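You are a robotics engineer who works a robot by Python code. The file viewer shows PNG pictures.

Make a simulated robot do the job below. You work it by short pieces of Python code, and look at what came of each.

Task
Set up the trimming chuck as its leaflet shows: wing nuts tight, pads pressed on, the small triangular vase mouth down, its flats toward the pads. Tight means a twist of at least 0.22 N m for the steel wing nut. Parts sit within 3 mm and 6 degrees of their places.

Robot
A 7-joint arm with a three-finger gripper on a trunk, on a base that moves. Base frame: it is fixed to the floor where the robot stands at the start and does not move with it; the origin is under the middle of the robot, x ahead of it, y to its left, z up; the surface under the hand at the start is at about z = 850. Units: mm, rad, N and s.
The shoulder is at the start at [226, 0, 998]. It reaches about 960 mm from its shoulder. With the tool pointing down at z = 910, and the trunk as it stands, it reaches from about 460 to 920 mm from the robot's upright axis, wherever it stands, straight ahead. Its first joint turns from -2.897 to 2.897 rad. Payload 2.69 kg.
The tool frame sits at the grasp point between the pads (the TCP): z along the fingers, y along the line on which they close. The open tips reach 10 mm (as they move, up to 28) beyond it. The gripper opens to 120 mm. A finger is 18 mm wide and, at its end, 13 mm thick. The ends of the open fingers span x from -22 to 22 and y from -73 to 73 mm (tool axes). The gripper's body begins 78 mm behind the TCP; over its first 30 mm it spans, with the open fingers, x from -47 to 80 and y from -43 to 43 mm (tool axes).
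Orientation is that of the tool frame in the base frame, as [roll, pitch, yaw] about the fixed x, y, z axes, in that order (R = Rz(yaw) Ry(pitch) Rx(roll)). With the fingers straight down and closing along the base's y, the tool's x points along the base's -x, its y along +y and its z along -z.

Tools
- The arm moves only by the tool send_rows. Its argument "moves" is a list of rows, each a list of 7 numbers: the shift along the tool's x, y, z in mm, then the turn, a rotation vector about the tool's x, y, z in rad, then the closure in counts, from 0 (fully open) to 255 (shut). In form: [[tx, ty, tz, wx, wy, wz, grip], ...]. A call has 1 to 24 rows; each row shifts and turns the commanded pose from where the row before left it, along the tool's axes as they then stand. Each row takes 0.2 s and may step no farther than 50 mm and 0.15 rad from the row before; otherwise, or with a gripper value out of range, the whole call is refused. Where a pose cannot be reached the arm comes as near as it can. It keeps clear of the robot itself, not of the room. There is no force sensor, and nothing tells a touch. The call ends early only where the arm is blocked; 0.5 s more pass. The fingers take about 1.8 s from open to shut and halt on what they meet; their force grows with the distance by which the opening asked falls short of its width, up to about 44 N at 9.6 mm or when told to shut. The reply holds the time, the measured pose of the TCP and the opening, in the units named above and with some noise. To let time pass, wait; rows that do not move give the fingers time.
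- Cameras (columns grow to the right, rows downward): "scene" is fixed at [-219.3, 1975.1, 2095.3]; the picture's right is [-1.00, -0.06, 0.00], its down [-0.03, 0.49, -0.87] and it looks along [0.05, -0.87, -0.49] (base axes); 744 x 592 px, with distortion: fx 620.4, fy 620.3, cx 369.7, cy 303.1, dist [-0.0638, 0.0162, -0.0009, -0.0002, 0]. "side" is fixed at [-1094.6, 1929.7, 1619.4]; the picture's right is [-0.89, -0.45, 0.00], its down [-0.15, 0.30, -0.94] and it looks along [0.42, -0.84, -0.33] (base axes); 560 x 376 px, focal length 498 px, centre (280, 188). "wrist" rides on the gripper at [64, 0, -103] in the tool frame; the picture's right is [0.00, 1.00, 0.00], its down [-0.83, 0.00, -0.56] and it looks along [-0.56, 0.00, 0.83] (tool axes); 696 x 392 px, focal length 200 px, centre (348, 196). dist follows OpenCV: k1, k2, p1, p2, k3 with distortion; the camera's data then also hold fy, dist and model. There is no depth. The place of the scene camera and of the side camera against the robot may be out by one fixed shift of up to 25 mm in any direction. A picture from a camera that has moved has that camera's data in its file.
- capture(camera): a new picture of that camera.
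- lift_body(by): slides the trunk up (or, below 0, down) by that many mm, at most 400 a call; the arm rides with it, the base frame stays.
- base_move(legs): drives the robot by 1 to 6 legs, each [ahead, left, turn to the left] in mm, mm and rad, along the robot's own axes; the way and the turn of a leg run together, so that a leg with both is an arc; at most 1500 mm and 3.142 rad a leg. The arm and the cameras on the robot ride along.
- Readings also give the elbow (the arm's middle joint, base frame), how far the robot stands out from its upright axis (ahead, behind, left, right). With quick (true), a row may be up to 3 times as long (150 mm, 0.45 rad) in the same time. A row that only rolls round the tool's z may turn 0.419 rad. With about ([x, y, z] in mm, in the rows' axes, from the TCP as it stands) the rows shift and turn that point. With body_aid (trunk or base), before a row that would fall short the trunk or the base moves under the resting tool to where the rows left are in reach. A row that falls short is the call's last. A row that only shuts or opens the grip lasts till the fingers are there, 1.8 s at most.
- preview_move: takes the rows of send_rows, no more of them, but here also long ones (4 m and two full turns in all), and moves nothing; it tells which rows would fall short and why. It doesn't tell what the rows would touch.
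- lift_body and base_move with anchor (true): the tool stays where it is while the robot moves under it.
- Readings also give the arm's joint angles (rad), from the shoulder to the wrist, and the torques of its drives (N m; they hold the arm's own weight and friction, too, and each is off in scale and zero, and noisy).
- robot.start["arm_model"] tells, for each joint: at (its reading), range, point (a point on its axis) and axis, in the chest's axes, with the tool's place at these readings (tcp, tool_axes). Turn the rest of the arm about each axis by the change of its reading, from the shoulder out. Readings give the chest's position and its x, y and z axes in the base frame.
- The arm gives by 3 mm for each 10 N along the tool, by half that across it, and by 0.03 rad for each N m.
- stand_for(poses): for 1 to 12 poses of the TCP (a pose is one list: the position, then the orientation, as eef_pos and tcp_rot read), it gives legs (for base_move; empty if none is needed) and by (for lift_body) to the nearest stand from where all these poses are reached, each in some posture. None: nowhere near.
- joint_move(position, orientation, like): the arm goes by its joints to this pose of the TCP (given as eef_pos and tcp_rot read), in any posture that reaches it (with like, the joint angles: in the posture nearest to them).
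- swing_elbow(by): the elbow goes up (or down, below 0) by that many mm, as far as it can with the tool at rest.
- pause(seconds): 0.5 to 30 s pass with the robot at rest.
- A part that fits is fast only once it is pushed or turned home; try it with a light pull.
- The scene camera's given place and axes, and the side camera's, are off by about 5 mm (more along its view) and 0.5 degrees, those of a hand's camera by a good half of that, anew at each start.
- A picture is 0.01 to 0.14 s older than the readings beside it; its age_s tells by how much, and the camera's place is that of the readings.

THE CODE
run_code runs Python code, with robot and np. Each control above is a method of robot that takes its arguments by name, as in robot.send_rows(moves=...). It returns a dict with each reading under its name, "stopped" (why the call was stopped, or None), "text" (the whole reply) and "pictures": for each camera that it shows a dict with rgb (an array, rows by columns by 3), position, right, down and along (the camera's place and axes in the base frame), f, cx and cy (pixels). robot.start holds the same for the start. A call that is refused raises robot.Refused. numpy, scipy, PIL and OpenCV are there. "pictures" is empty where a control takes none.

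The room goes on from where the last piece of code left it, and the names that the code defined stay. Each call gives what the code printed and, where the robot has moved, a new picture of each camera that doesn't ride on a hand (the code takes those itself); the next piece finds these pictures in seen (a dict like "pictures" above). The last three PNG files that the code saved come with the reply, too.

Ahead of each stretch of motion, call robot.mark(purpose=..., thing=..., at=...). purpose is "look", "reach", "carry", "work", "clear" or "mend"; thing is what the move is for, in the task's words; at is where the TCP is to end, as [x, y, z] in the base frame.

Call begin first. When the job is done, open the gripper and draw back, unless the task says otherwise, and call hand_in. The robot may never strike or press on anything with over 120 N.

Request:
begin()

```text
The code runs in /workdir/runs/start0.
clock: 0.0
eef_pos: [570.7, 65.6, 1074.0]
tcp_rot: [-3.141, -0.001, 3.14]
gripper_width: 120.0
joint angles: [-1.304, 1.986, 0.956, 1.929, 0.925, 1.932, 2.262]
joint torques: [0.8, 10.76, -6.99, -6.92, -0.1, 0.35, -0.14]
elbow: [336.8, 304.7, 1163.6]
trunk travel left (down, up): [-575.0, 38.0]
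robot x, y, heading: [-1.7, 0.5, 0.001]
stands out: [621.0, 306.0, 375.0, 306.0]
chest position: [125.1, 0.4, 997.7]
chest axes: [[1.0, 0.0, 0.0], [0.0, 1.0, 0.0], [0.0, 0.0, 1.0]]
at 0 s; pictures: scene, side
```

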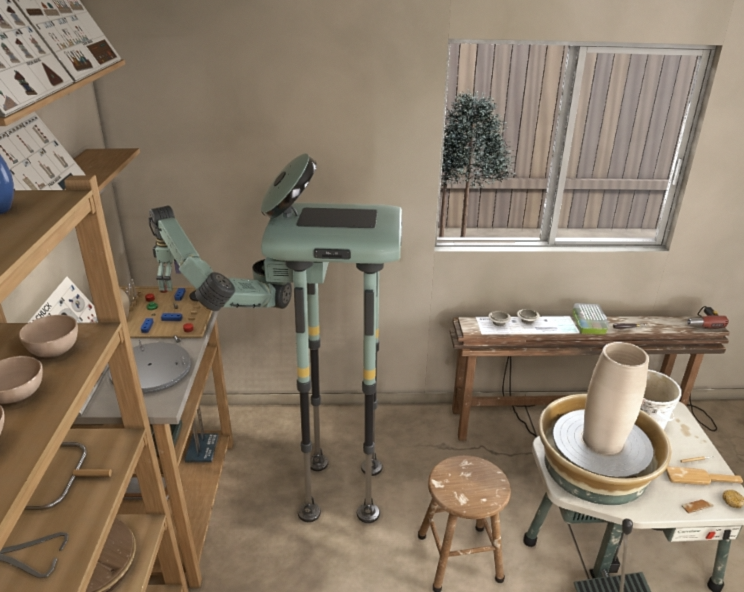

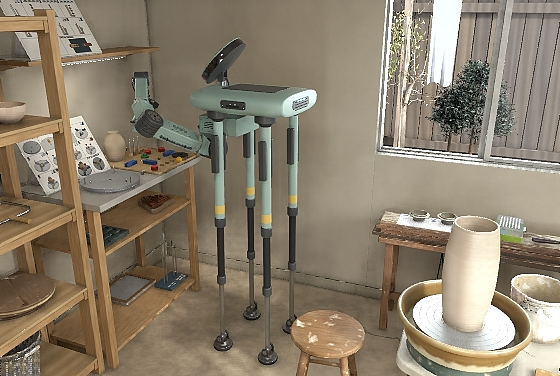

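```python
from PIL import Image
import numpy as np, cv2
print(robot.start.keys())
print(robot.start['arm_model'])
print(robot.start['text'])
r=robot.capture(camera='wrist')
print(r.keys()); 
w=r['pictures']['wrist']
print({k:v for k,v in w.items() if k!='rgb'})
def up(a,s,name,box=None):
    if box: a=a[box[1]:box[3],box[0]:box[2]]
    Image.fromarray(cv2.resize(np.ascontiguousarray(a),None,fx=s,fy=s,interpolation=cv2.INTER_CUBIC)).save(name)
up(w['rgb'],2,'w.png')
sc=robot.start['pictures']['scene']; sd=robot.start['pictures']['side']
print({k:v for k,v in sc.items() if k!='rgb'})
up(sc['rgb'],5,'sc.png',(0,230,260,450))
up(sd['rgb'],6,'sd.png',(0,90,220,230))
```

```text
dict_keys(['stopped', 'text', 'clock', 'eef_pos', 'tcp_rot', 'gripper_width', 'joint angles', 'joint torques', 'elbow', 'trunk travel left (down, up)', 'robot x, y, heading', 'stands out', 'chest position', 'chest axes', 'pictures', 'arm_model'])
{'at': [-1.30324, 1.98584, 0.95574, 1.92807, 0.92572, 1.93208, 2.2616], 'range': [[-2.86234, 2.86234], [-1.15192, 2.16421], [-2.56563, 2.56563], [0.03491, 2.56563], [-2.86234, 2.86234], [-2.00713, 2.00713], [-3.00197, 3.00197]], 'point': [[100.0, 0.0, 100.0], [100.0, 0.0, 0.0], [126.1, 95.3, 43.5], [212.7, 302.2, 163.8], [298.3, 242.8, 224.4], [444.2, 66.3, 310.9], [444.2, 66.3, 240.9]], 'axis': [[0.0, 0.0, -1.0], [0.9644, -0.2644, 0.0], [0.242, 0.8825, 0.4032], [0.6435, 0.1651, -0.7474], [0.5957, -0.7211, 0.3537], [0.771, 0.6369, 0.0], [0.0001, -0.0002, -1.0]], 'slides': [False, False, False, False, False, False, False], 'tcp': [444.2, 66.3, 75.6], 'tool_axes': [[-1.0, 0.0003, -0.0001], [0.0003, 1.0, -0.0002], [0.0001, -0.0002, -1.0]]}
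clock: 0.0
eef_pos: [570.7, 65.6, 1074.0]
tcp_rot: [-3.141, -0.001, 3.14]
gripper_width: 120.0
joint angles: [-1.304, 1.986, 0.956, 1.929, 0.925, 1.932, 2.262]
joint torques: [0.8, 10.76, -6.99, -6.92, -0.1, 0.35, -0.14]
elbow: [336.8, 304.7, 1163.6]
trunk travel left (down, up): [-575.0, 38.0]
robot x, y, heading: [-1.7, 0.5, 0.001]
stands out: [621.0, 306.0, 375.0, 306.0]
chest position: [125.1, 0.4, 997.7]
chest axes: [[1.0, 0.0, 0.0], [0.0, 1.0, 0.0], [0.0, 0.0, 1.0]]
dict_keys(['stopped', 'text', 'taken', 'pictures'])
{'position': array([ 505.7,   66.6, 1175.7]), 'right': array([-6.1e-03,  1.0e+00, -2.0e-04]), 'down': array([0.8316, 0.0053, 0.5552]), 'along': array([ 0.5552,  0.0032, -0.8317]), 'f': 200.5, 'cx': 348.0, 'cy': 196.0, 'age_s': 0.068}
{'position': array([-219.3, 1975.1, 2095.3]), 'right': array([-0.9984, -0.0569,  0.    ]), 'down': array([-0.0279,  0.489 , -0.8718]), 'along': array([ 0.0496, -0.8704, -0.4898]), 'f': 620.4, 'cx': 369.7, 'cy': 303.1, 'fy': 620.3, 'dist': array([-0.0638,  0.0162, -0.0009, -0.0002,  0.    ]), 'model': 'radial', 'age_s': 0.066}
at 0 s; pictures: w.png, sc.png, sd.png
```

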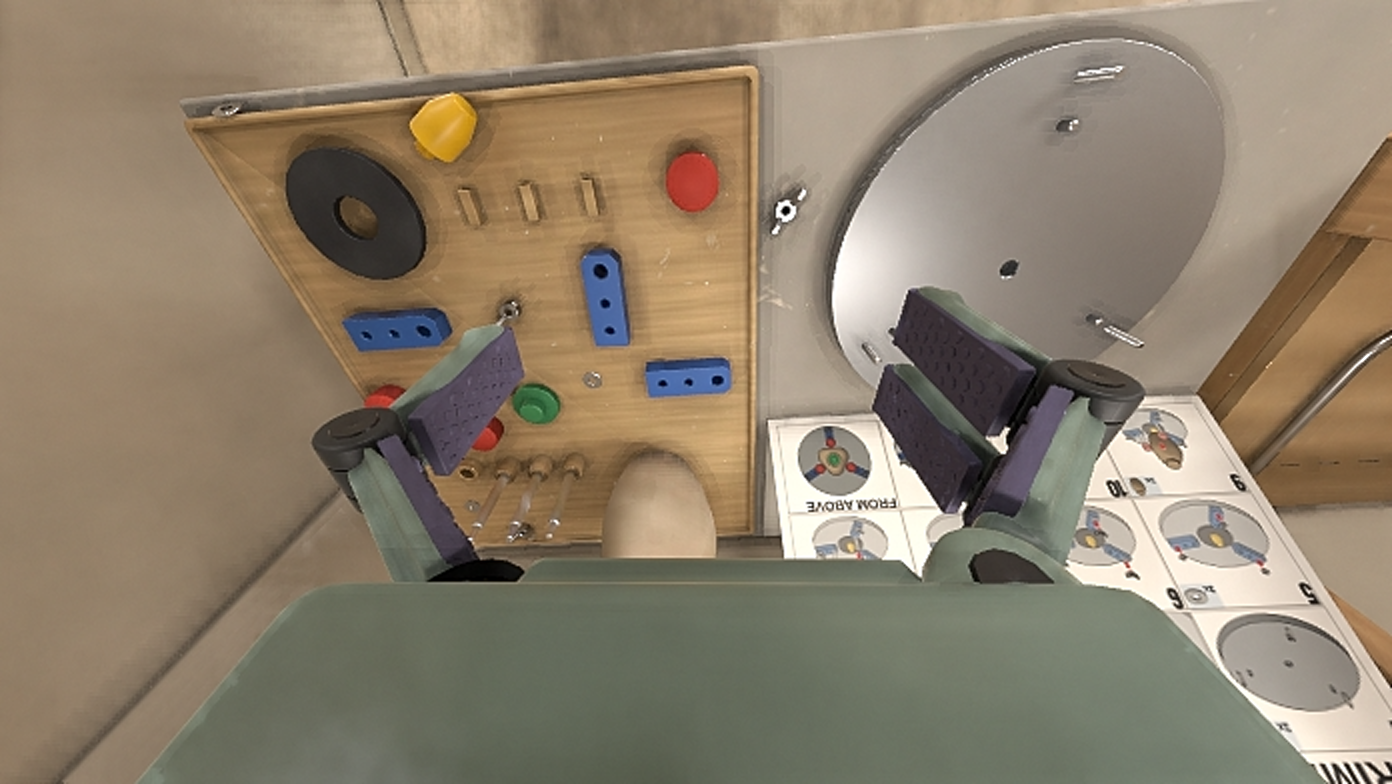

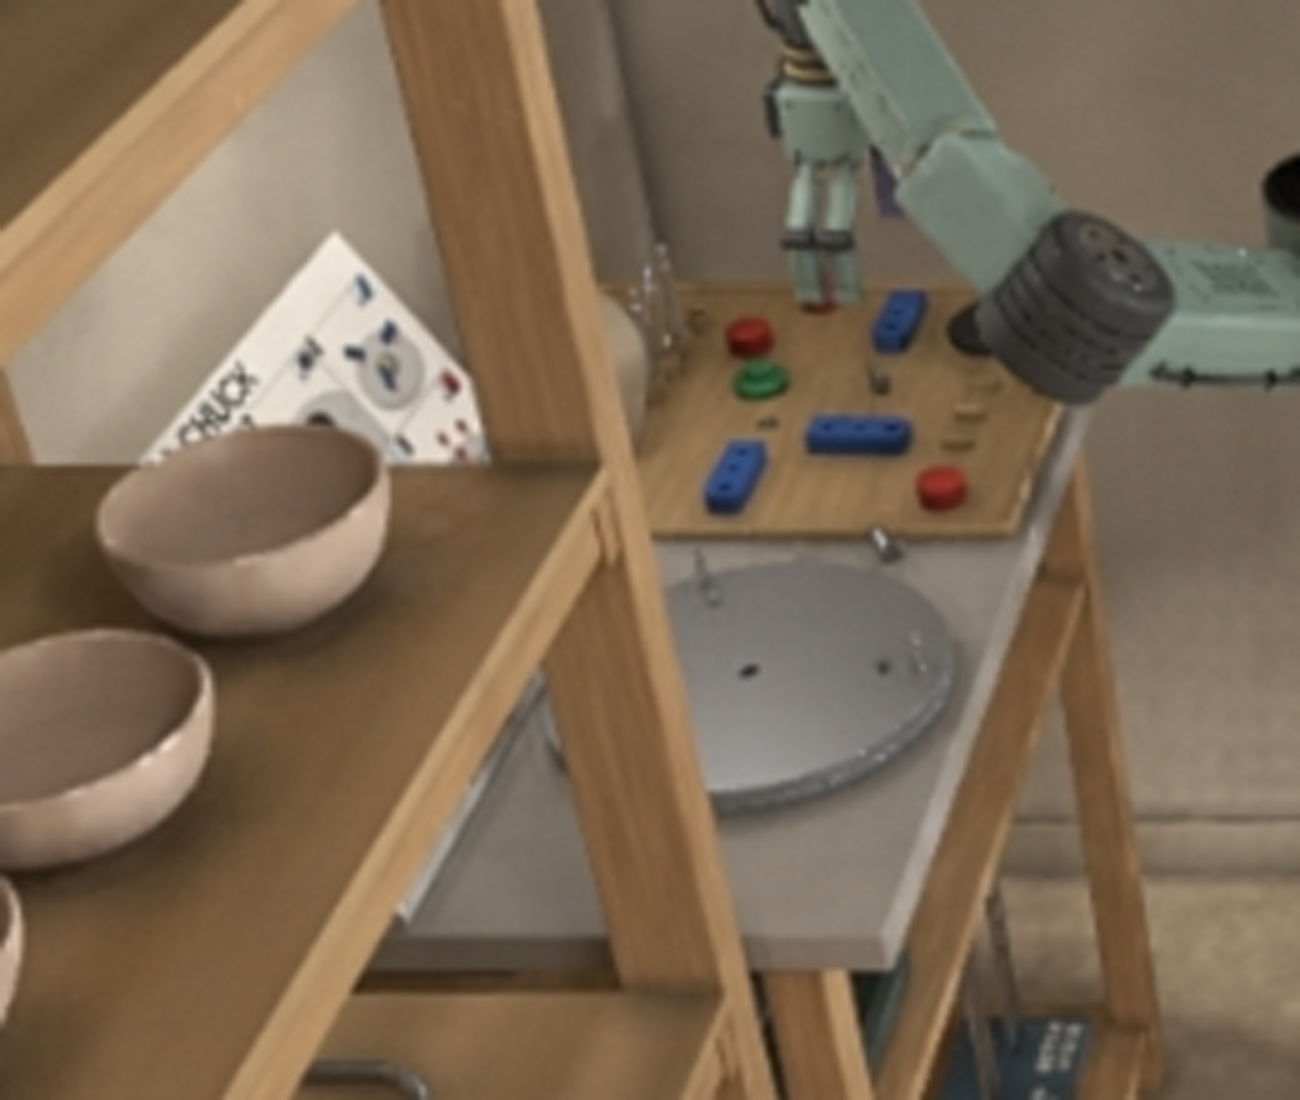

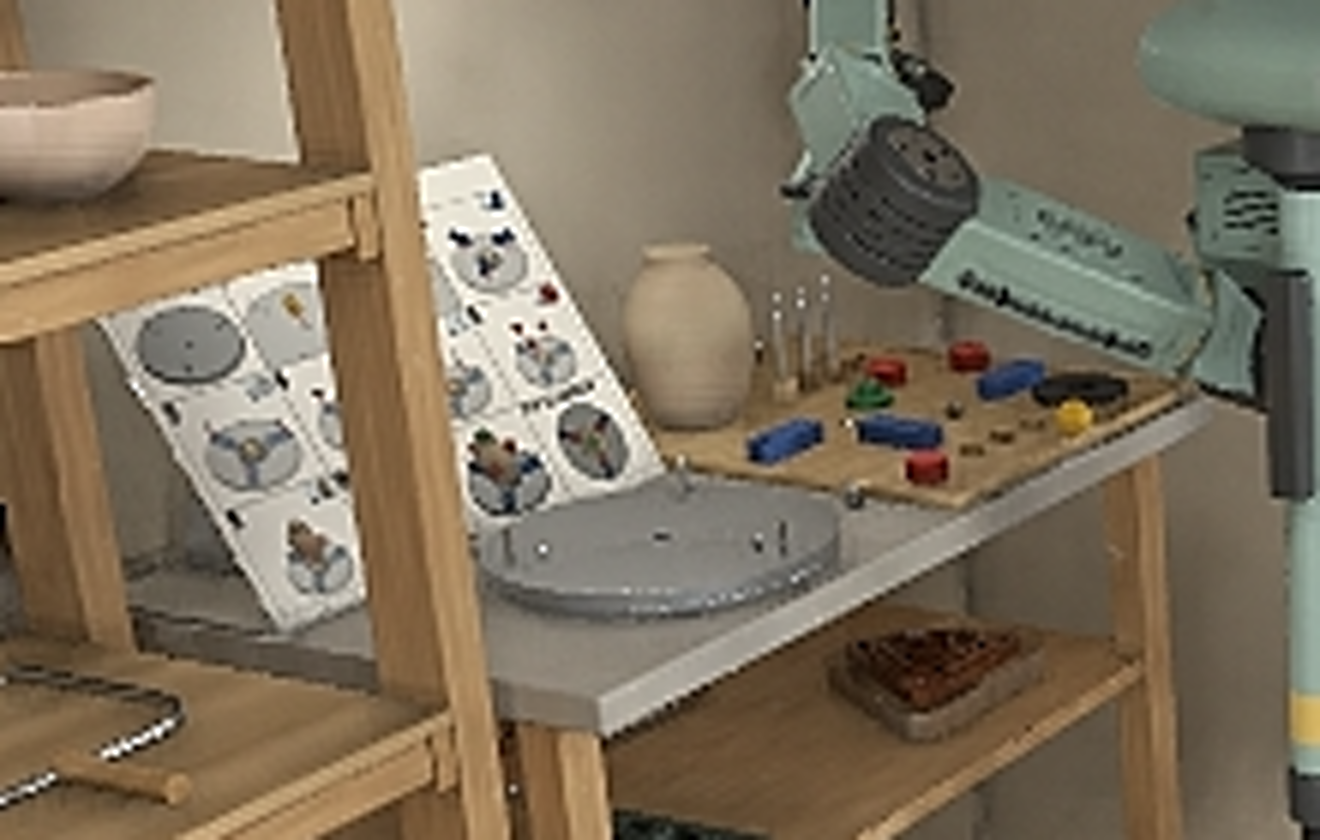

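```python
from scipy.spatial.transform import Rotation as Rot
import pickle
def Rof(rpy): return Rot.from_euler('xyz',rpy).as_matrix()
def ray(c,u,v):
    if 'dist' in c:
        K=np.array([[c['f'],0,c['cx']],[0,c.get('fy',c['f']),c['cy']],[0,0,1]])
        x,y=cv2.undistortPoints(np.array([[[u,v]]],float),K,np.array(c['dist']))[0,0]
    else: x,y=(u-c['cx'])/c['f'],(v-c['cy'])/c['f']
    d=np.array(c['along'])+x*np.array(c['right'])+y*np.array(c['down'])
    return d/np.linalg.norm(d)
def onz(c,u,v,z):
    d=ray(c,u,v); p=np.array(c['position']); return p+d*(z-p[2])/d[2]
def proj(c,P):
    P=np.atleast_2d(np.array(P,float))-np.array(c['position'])
    X=np.stack([P@c['right'],P@c['down'],P@c['along']],1)
    x,y=X[:,0]/X[:,2],X[:,1]/X[:,2]
    if 'dist' in c:
        k1,k2,p1,p2,k3=c['dist']; r2=x*x+y*y; g=1+k1*r2+k2*r2*r2+k3*r2**3
        x,y=x*g+2*p1*x*y+p2*(r2+2*x*x), y*g+p1*(r2+2*y*y)+2*p2*x*y
    return np.stack([c['cx']+c['f']*x,c['cy']+c.get('fy',c['f'])*y],1).squeeze()
def tri(obs):
    A=np.zeros((3,3));b=np.zeros(3)
    for c,u,v in obs:
        d=ray(c,u,v);M=np.eye(3)-np.outer(d,d);A+=M;b+=M@np.array(c['position'])
    P=np.linalg.solve(A,b)
    return P,[np.round(proj(c,P)-[u,v],1) for c,u,v in obs]
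np.set_printoptions(precision=2,suppress=True,linewidth=160)
w0=w
# enlarged pixel -> original
def o(u,v,s,box=(0,0)): return ((u+.5)/s-.5+box[0],(v+.5)/s-.5+box[1])
print('leaf TR',tri([(sc,*o(336,232,5,(0,230))),(sd,*o(488,155,6,(0,90)))]))
print('leaf BR',onz(w0,*o(768,420,2),850),onz(sd,*o(668,472,6,(0,90)),850))
print('leaf BL',onz(w0,*o(1197,396,2),850),onz(sd,*o(280,632,6,(0,90)),850))
print('plate centre',tri([(w0,*o(1009,268,2)),(sc,*o(749,671,5,(0,230))),(sd,*o(662,537,6,(0,90)))]))
print('red',tri([(w0,*o(692,182,2)),(sc,*o(941,482,5,(0,230))),(sd,*o(927,460,6,(0,90)))]))
for n,(u,v) in dict(tray1=(757,68),tray2=(186,122),tray3=(755,535),vase=(660,480),yellow=(443,130),ring=(356,215),nut=(786,210),green=(537,403),b1=(605,300),b2=(688,380),b3=(398,330),rod=(573,465)).items():
    print(n,onz(w0,*o(u,v,2),858))
up(sc['rgb'],6,'sc.png',(0,0,160,200))
```

```text
leaf TR (array([ 961.1 ,  112.04, 1116.07]), [array([-0.7,  1.4]), array([ 0.7, -0.9])])
leaf BR [756.5  141.23 850.  ] [797.98 114.15 850.  ]
leaf BL [724.19 559.37 850.  ] [762.41 541.31 850.  ]
plate centre (array([609.65, 303.44, 881.67]), [array([ 0.1, 12.3]), array([4.7, 3.2]), array([ 0.7, -1.2])])
red (array([549.53,  65.97, 891.47]), [array([ 1.6, 11.9]), array([4.3, 2.5]), array([-0. , -1.9])])
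tray1 [476.27 103.75 858.  ]
tray2 [ 506.23 -268.88  858.  ]
tray3 [931.26 142.2  858.  ]
vase [835.33  27.85 858.  ]
yellow [ 509.6  -101.54  858.  ]
ring [ 562.4  -183.56  858.  ]
nut [557.08 132.22 858.  ]
green [730.98 -86.76 858.  ]
b1 [626.45  -8.28 858.  ]
b2 [703.81  59.8  858.  ]
b3 [ 654.54 -190.17  858.  ]
rod [813.05 -65.4  858.  ]
at 0 s; pictures: sc.png
```

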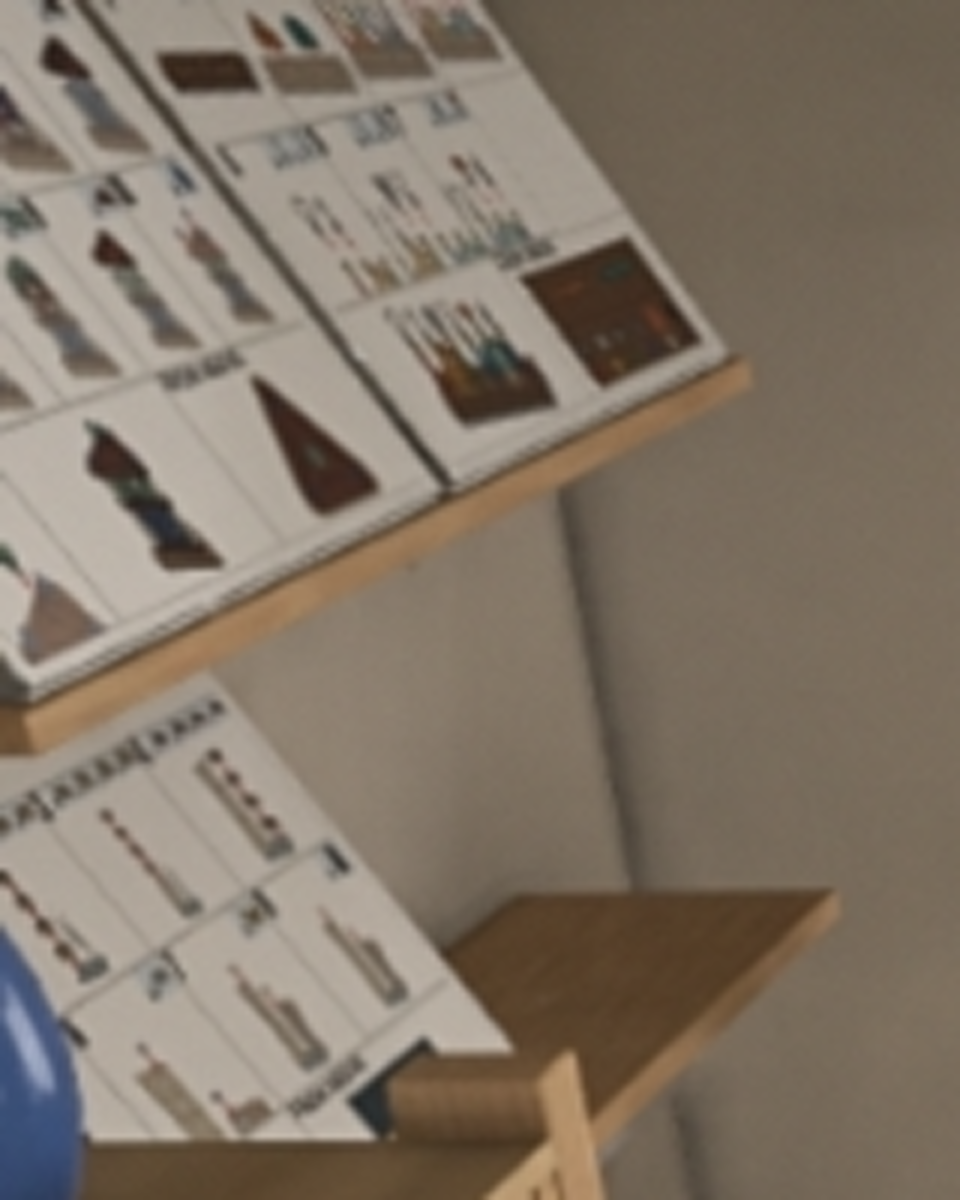

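```python
print('wall shelf corner',tri([(sc,139,149),(sd,159,48)]))
print('bench front-left corner',tri([(sc,*o(886,940,5,(0,230))),(sd,*o(601,697,6,(0,90)))]))
print('rack post',tri([(sc,*o(608,468,5,(0,230))),(sd,*o(372,177,6,(0,90)))]))
print('vase top',onz(sd,*o(676,250,6,(0,90)),1000),onz(sd,*o(686,420,6,(0,90)),855))
class S: pass
st=S()
st.p=np.array(robot.start['eef_pos'],float); st.R=Rof([np.pi,0,np.pi]); st.g=0; st.last=robot.start
def Rd(yaw=0,tilt=0,side=0):
    # fingers down; yaw about base z (deg); tilt>0 leans the fingers away from the camera side
    return Rot.from_euler('z',yaw,degrees=True).as_matrix()@Rof([np.pi,0,np.pi])@Rot.from_euler('yx',[-tilt,side],degrees=True).as_matrix()
print(Rd(0,29))
def rows_from(poses,p=None,R=None):
    p=st.p.copy() if p is None else p; R=st.R.copy() if R is None else R
    rows=[]
    for q,Q,g in poses:
        t=R.T@(q-p); wv=Rot.from_matrix(R.T@Q).as_rotvec()
        rows.append([*map(float,t),*map(float,wv),int(round(g))]); p,R=q,Q
    return rows
def path(wps,step=40,rot=0.13,blend=25,ease=True):
    # wps: list of (pos,R or None,grip or None); rounded corners, eased ends
    P=[st.p.copy()];Rs=[st.R.copy()];G=[st.g]
    for q,Q,g in wps:
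        P.append(np.array(q,float));Rs.append(Rs[-1] if Q is None else Q);G.append(G[-1] if g is None else g)
    dp=[];dr=[];dg=[];cost=[0]
    for i in range(len(P)-1):
        rv=Rot.from_matrix(Rs[i].T@Rs[i+1]).as_rotvec()
        c=max(np.linalg.norm(P[i+1]-P[i])/step,np.linalg.norm(rv)/rot,1e-3)
        cost.append(cost[-1]+c)
    cost=np.array(cost)
    def at(s):
        i=min(np.searchsorted(cost,s,side='right')-1,len(P)-2);a=(s-cost[i])/(cost[i+1]-cost[i])
        rv=Rot.from_matrix(Rs[i].T@Rs[i+1]).as_rotvec()
        q=P[i]+a*(P[i+1]-P[i])
        for j in range(1,len(P)-1):
            l0=np.linalg.norm(P[j]-P[j-1]);l1=np.linalg.norm(P[j+1]-P[j])
            if min(l0,l1)<1e-6: continue
            b=min(blend,l0*.45,l1*.45)
            s0=cost[j]-b/l0*(cost[j]-cost[j-1]);s1=cost[j]+b/l1*(cost[j+1]-cost[j])
            if s0<s<s1:
                t=(s-s0)/(s1-s0);A=P[j]+(P[j-1]-P[j])*b/l0;B=P[j]+(P[j+1]-P[j])*b/l1
                q=(1-t)**2*A+2*t*(1-t)*P[j]+t*t*B
        return q,Rs[i]@Rot.from_rotvec(a*rv).as_matrix(),G[i]+a*(G[i+1]-G[i])
    T=cost[-1]
    for extra in range(0,40):
        n=int(np.ceil(T))+extra+(1 if ease and T>1 else 0)
        wts=np.ones(n)
        if ease and n>=3: wts[0]=.5;wts[-1]=.5
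        ss=np.cumsum(wts)/wts.sum()*T
        poses=[at(min(s,T)) for s in ss]
        rr=np.array(rows_from(poses))
        if np.linalg.norm(rr[:,:3],axis=1).max()<49.5 and np.linalg.norm(rr[:,3:6],axis=1).max()<0.149: break
    return poses
def rep(r):
    st.last=r
    Rm=Rof(r['tcp_rot'])
    print('t',r['clock'],'pos',r['eef_pos'],'err',np.array(r['eef_pos'])-st.p,'rot err',np.round(Rot.from_matrix(Rm@st.R.T).as_rotvec()*1000),'w',r['gripper_width'],'stop',r['stopped'])
    print('   q',r['joint angles'],'tq',r['joint torques'],'elbow',r['elbow'])
def send(poses,quiet=False,**k):
    r=None
    for i in range(0,len(poses),24):
        ch=poses[i:i+24]
        r=robot.send_rows(moves=rows_from(ch),**k)
        st.p,st.R,st.g=np.array(ch[-1][0],float),ch[-1][1],int(round(ch[-1][2]))
        st.last=r
        if r['stopped']:
            print('STOPPED',r['text']); break
    if not quiet: rep(r)
    return r
def go(wps,quiet=False,**k): return send(path(wps,**k),quiet=quiet)
def prev(wps,**k):
    ps=path(wps,**k)
    if len(ps)>24: ps=[ps[i] for i in np.unique(np.linspace(0,len(ps)-1,24).round().astype(int))]
    print(robot.preview_move(moves=rows_from(ps))['text'])
shots={}
def snap(name,s=2,save=True):
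    c=robot.capture(camera='wrist')['pictures']['wrist']
    c['tcp']=np.array(st.last['eef_pos']);c['R']=Rof(st.last['tcp_rot']);c['cp']=st.p.copy();c['cR']=st.R.copy();c['w']=st.last['gripper_width']
    shots[name]=c
    if save: up(c['rgb'],s,name+'.png')
    return c
w0['tcp']=np.array(robot.start['eef_pos']);w0['R']=Rof(robot.start['tcp_rot']);w0['cp']=st.p.copy();w0['cR']=st.R.copy();shots['w0']=w0
prev([([760,335,1050],Rd(4,29),0)])
```

```text
wall shelf corner (array([ 841.11, -398.39, 1426.43]), [array([-0.8,  1.8]), array([ 0.7, -1.3])])
bench front-left corner (array([466.58, 516.5 , 843.67]), [array([-0.3,  0.6]), array([ 0.3, -0.4])])
rack post (array([ 543.46,  578.56, 1220.38]), [array([-0.6,  1.2]), array([ 0.6, -0.7])])
vase top [ 921.19  -44.92 1000.  ] [887.74  -0.67 855.  ]
[[-0.87  0.    0.48]
 [ 0.    1.    0.  ]
 [-0.48  0.   -0.87]]
every row is in reach
at 0 s; pictures: scene, side
```

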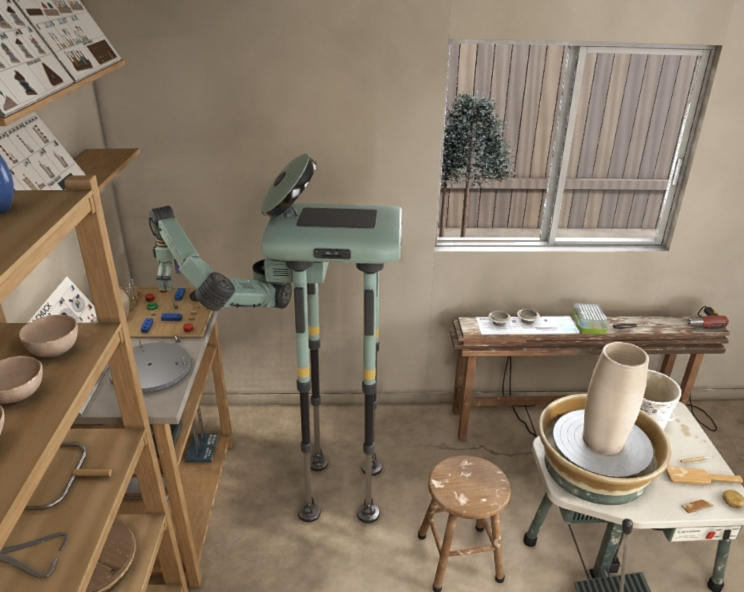

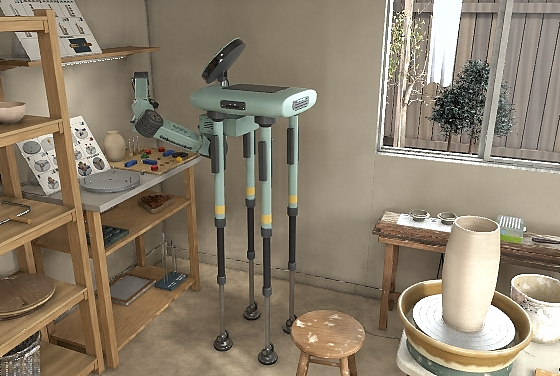

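```python
robot.mark(purpose='look',thing='leaflet',at=[765,335,1045])
go([([765,335,1045],Rd(4,29),0)])
c=snap('L1')
Image.fromarray(cv2.resize(np.ascontiguousarray(c['rgb'][::-1,::-1]),None,fx=2.5,fy=2.5,interpolation=cv2.INTER_CUBIC)).save('L1.png')
```

```text
t 2.5 pos [764.6, 333.5, 1046.6] err [-0.4 -1.5  1.6] rot err [ 1.  3. -0.] w 120.0 stop None
   q [-1.344, 1.742, 1.082, 1.415, 1.564, 1.583, 2.957] tq [0.25, 17.43, -8.87, -1.98, 0.19, -0.66, -0.08] elbow [336.8, 333.1, 1074.6]
at 2 s; pictures: scene, side, L1.png
```

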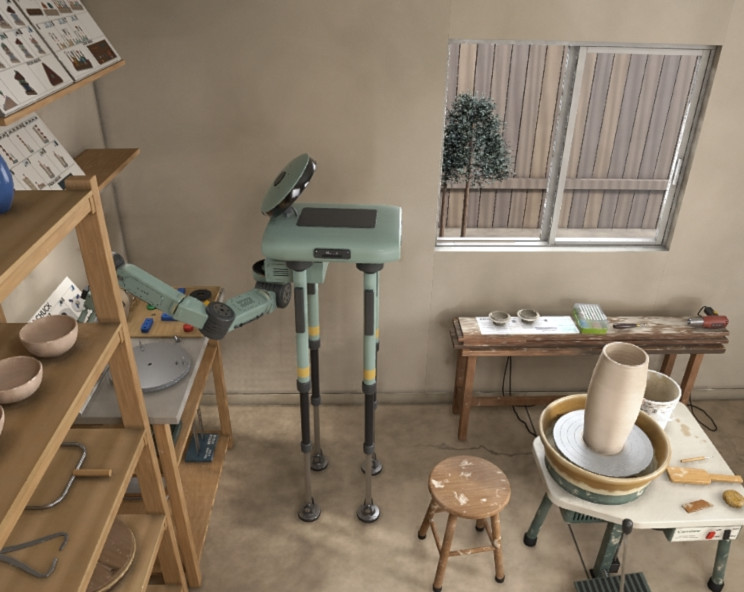

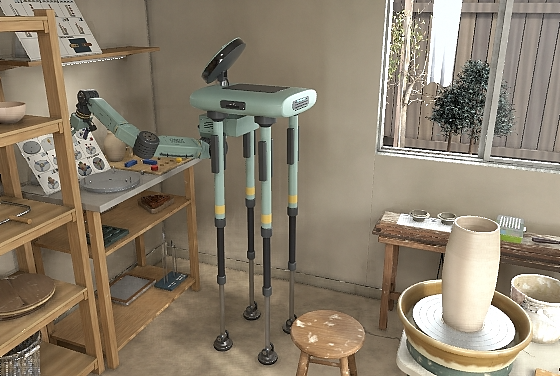

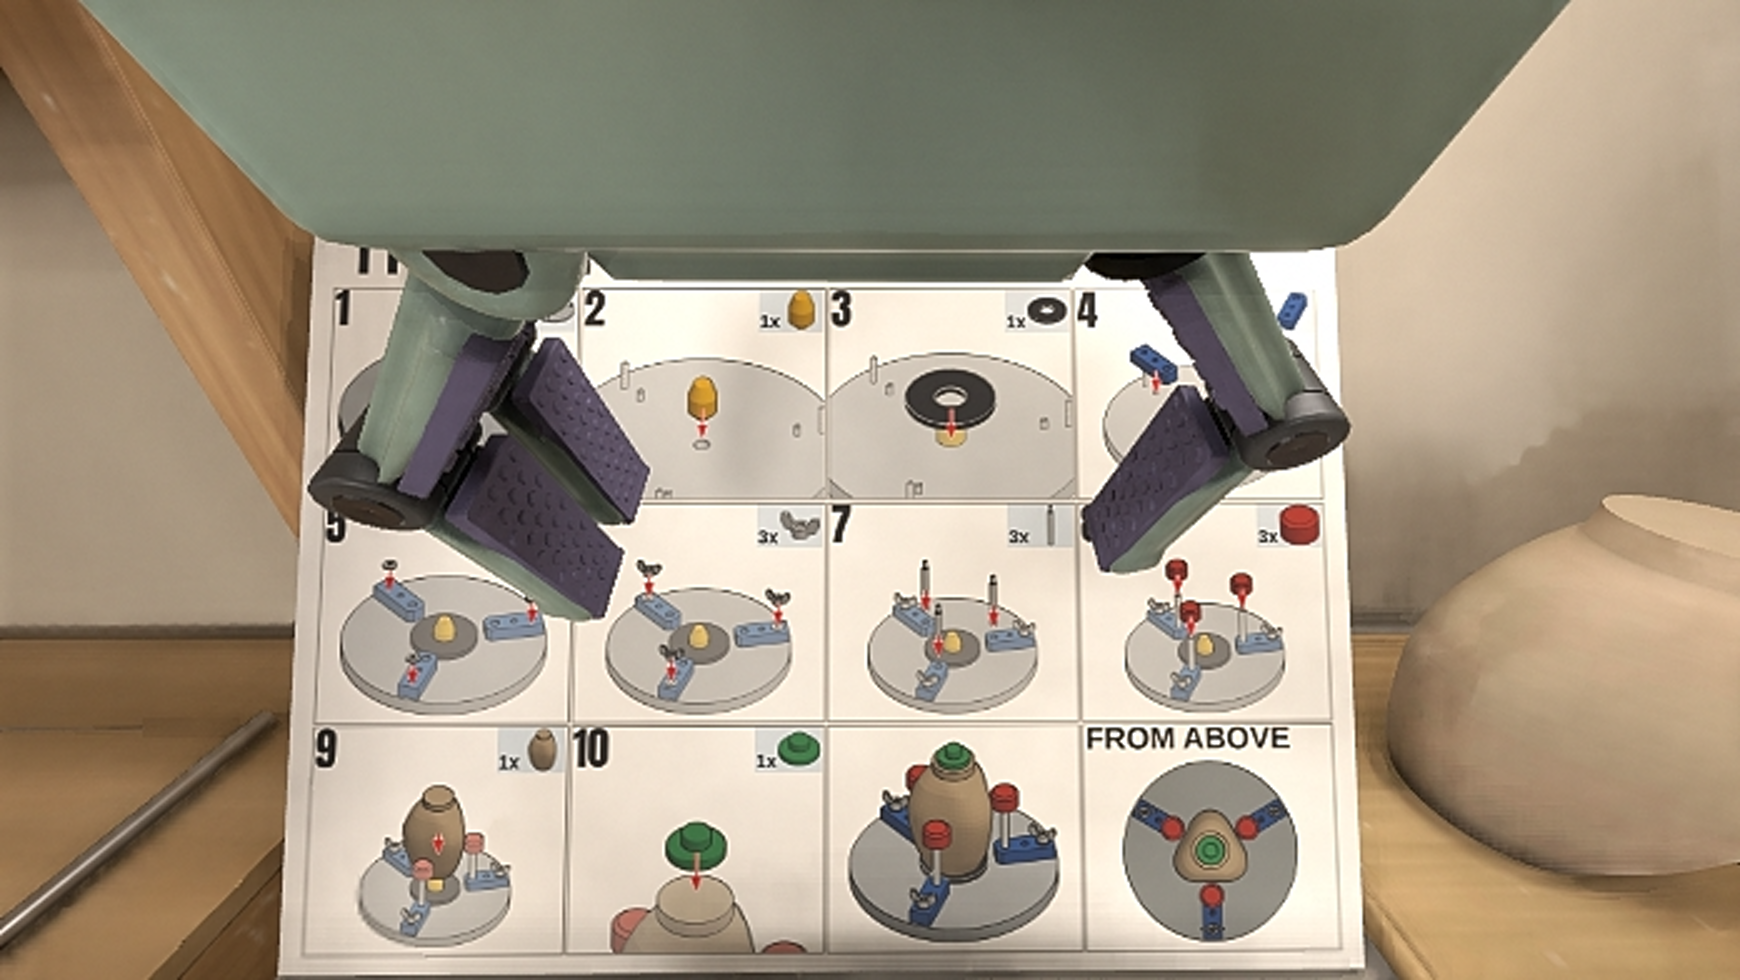

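```python
def snapn(name,n=6):
    cs=[robot.capture(camera='wrist')['pictures']['wrist'] for i in range(n)]
    c=dict(cs[0]); c['rgb']=np.mean([x['rgb'].astype(float) for x in cs],0).round().astype(np.uint8)
    for k in ['position','right','down','along']: c[k]=np.mean([x[k] for x in cs],0)
    c['all']=[(x['position'],x['along']) for x in cs]
    c['tcp']=np.array(st.last['eef_pos']);c['R']=Rof(st.last['tcp_rot']);c['cp']=st.p.copy();c['cR']=st.R.copy();c['w']=st.last['gripper_width']
    shots[name]=c
    return c
c=snapn('L1',6)
print(c['all'])
a=c['rgb'][::-1,::-1]
def upl(a,s,name,box=None):
    if box: a=a[box[1]:box[3],box[0]:box[2]]
    Image.fromarray(np.ascontiguousarray(a)).resize((int(a.shape[1]*s),int(a.shape[0]*s)),Image.LANCZOS).save(name)
upl(a,7,'a.png',(120,195,335,385))
upl(a,7,'b.png',(325,195,540,385))
upl(a,5,'c.png',(225,108,540,205))
```

```text
[(array([ 658. ,  327.2, 1105. ]), array([ 0.88,  0.07, -0.46])), (array([ 658. ,  327.2, 1105. ]), array([ 0.88,  0.07, -0.46])), (array([ 658. ,  327.2, 1105. ]), array([ 0.88,  0.07, -0.46])), (array([ 658. ,  327.2, 1105. ]), array([ 0.88,  0.07, -0.46])), (array([ 658. ,  327.2, 1105. ]), array([ 0.88,  0.07, -0.46])), (array([ 658. ,  327.2, 1105. ]), array([ 0.88,  0.07, -0.46]))]
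at 2 s; pictures: a.png, b.png, c.png
```

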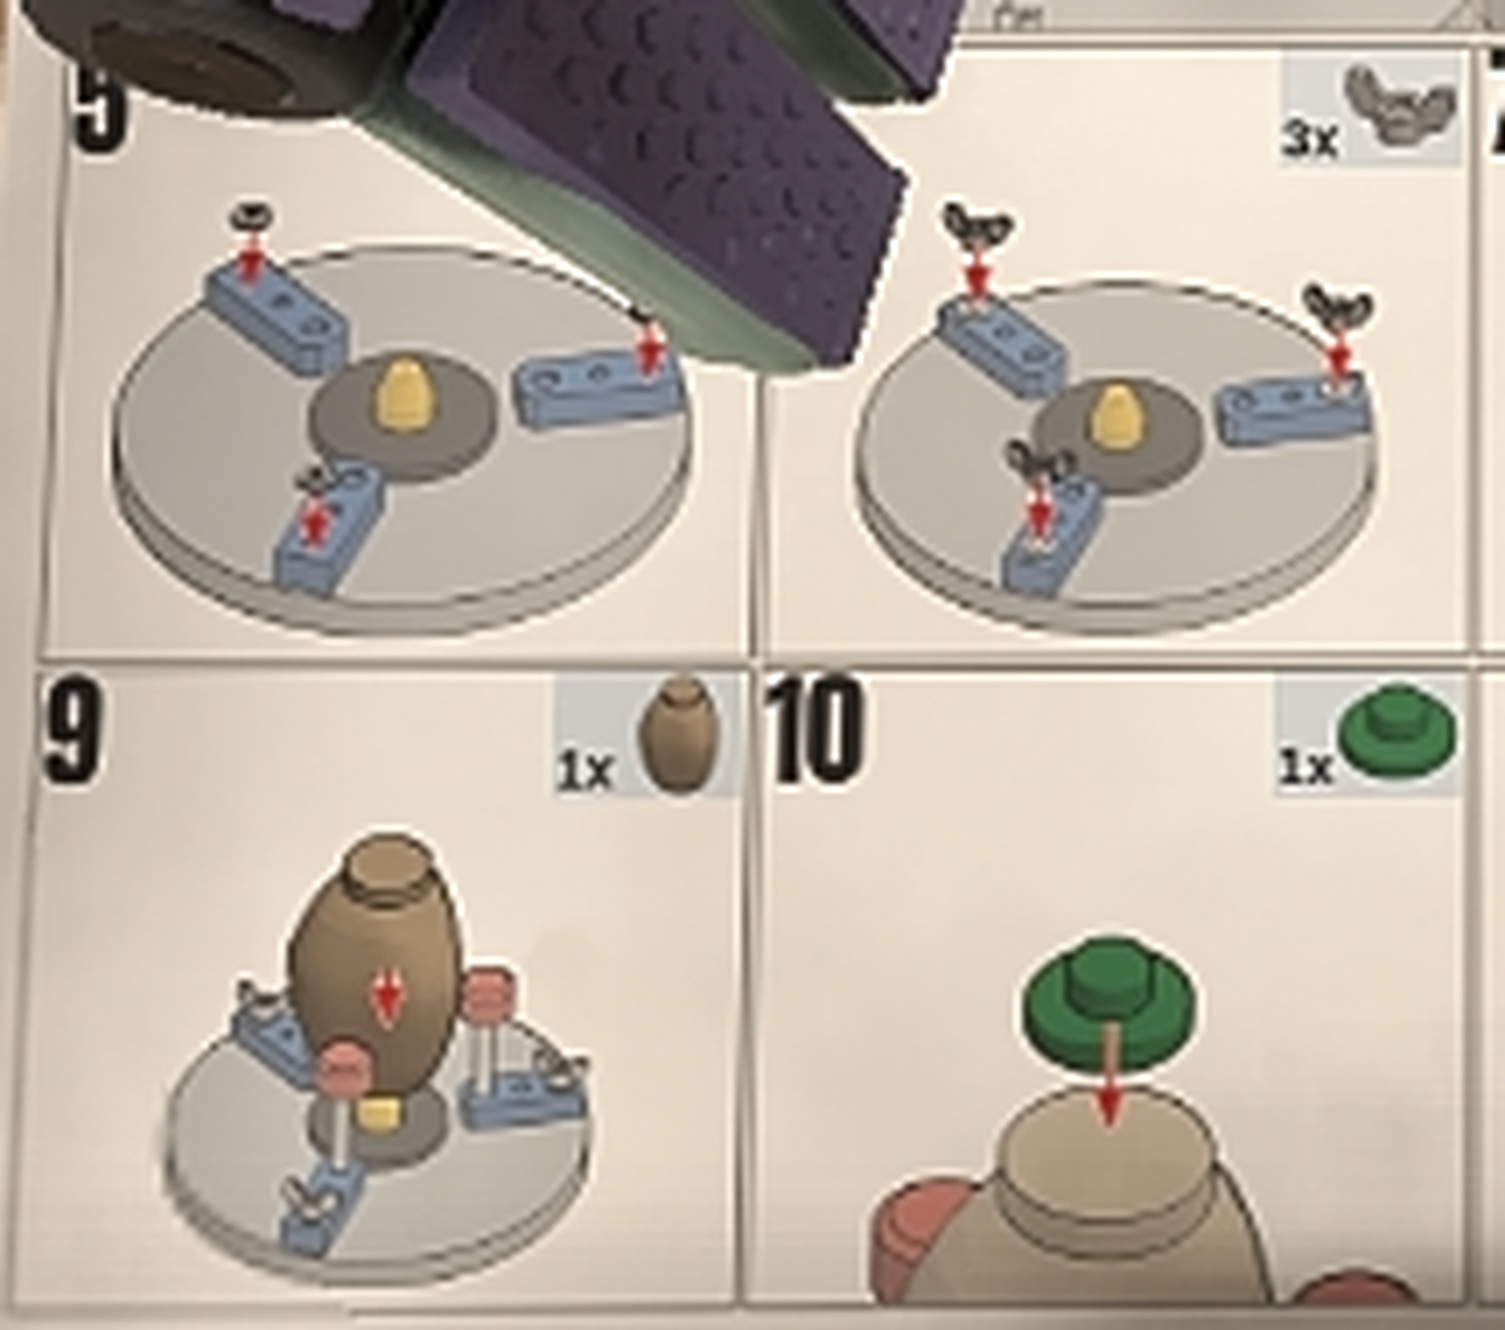

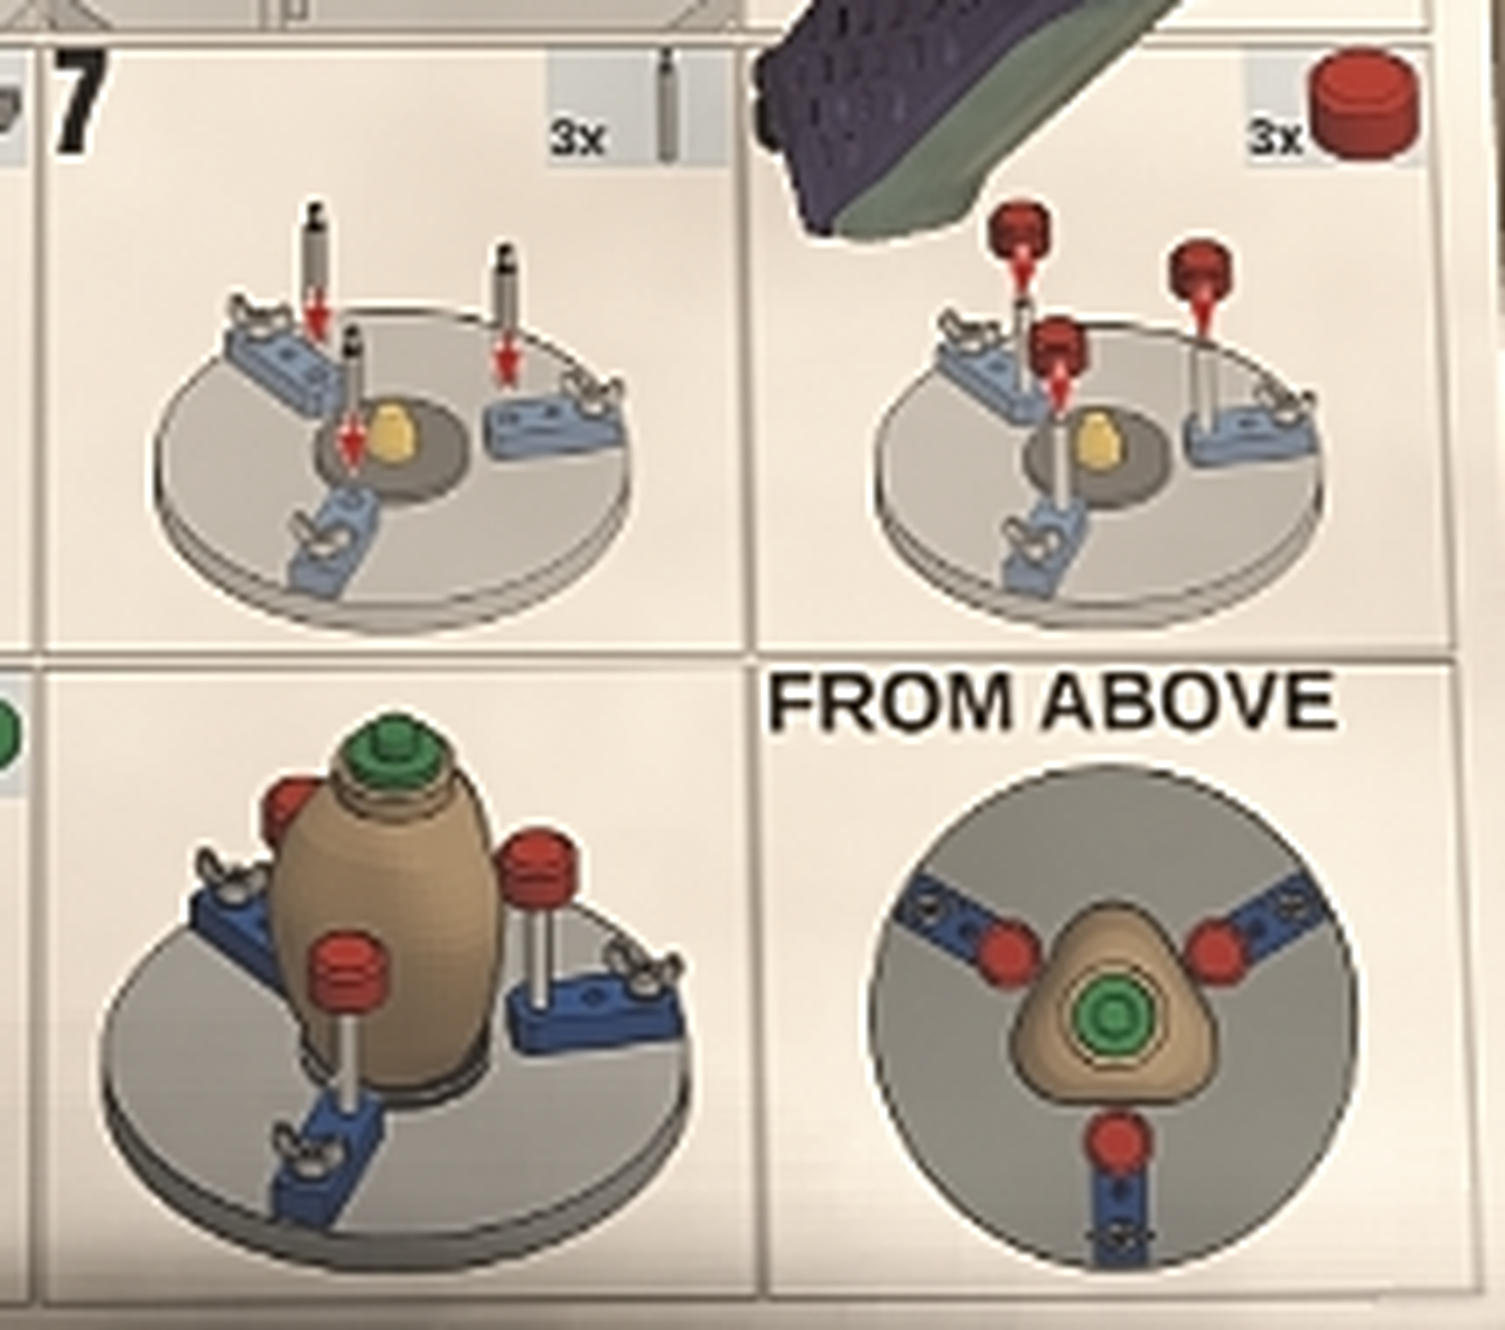

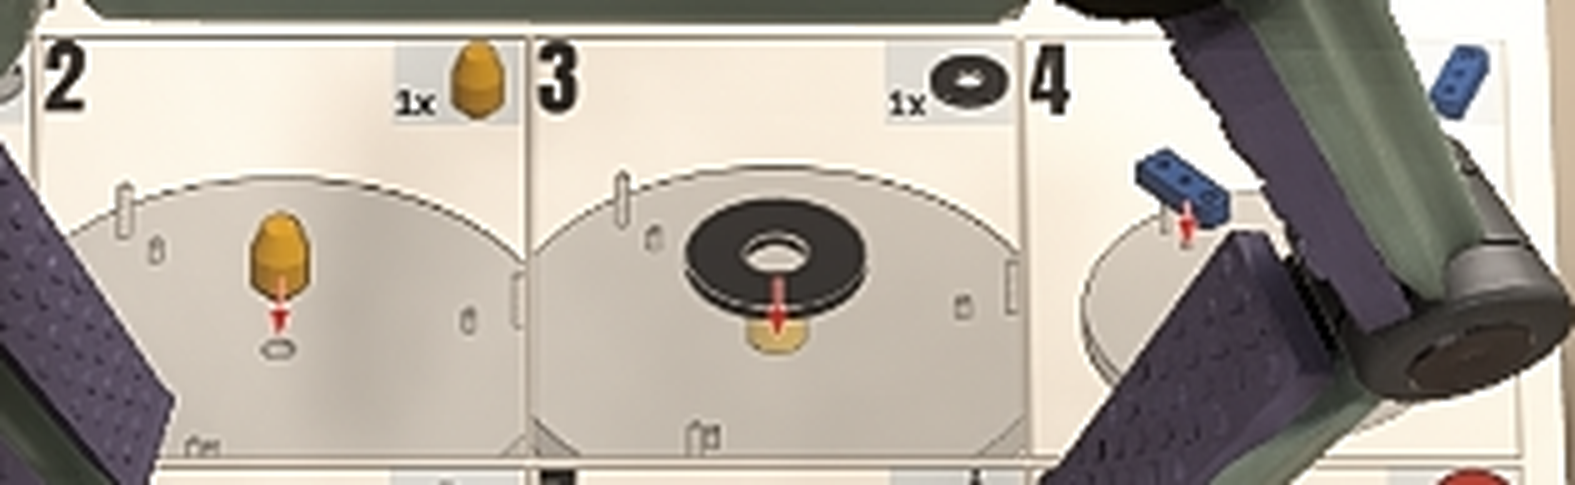

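```python
upl(w0['rgb'],6,'a.png',(85,25,330,185))
upl(w0['rgb'],8,'b.png',(175,170,380,285))
upl(w0['rgb'],6,'c.png',(370,10,620,200))
```

```text
at 2 s; pictures: a.png, b.png, c.png
```

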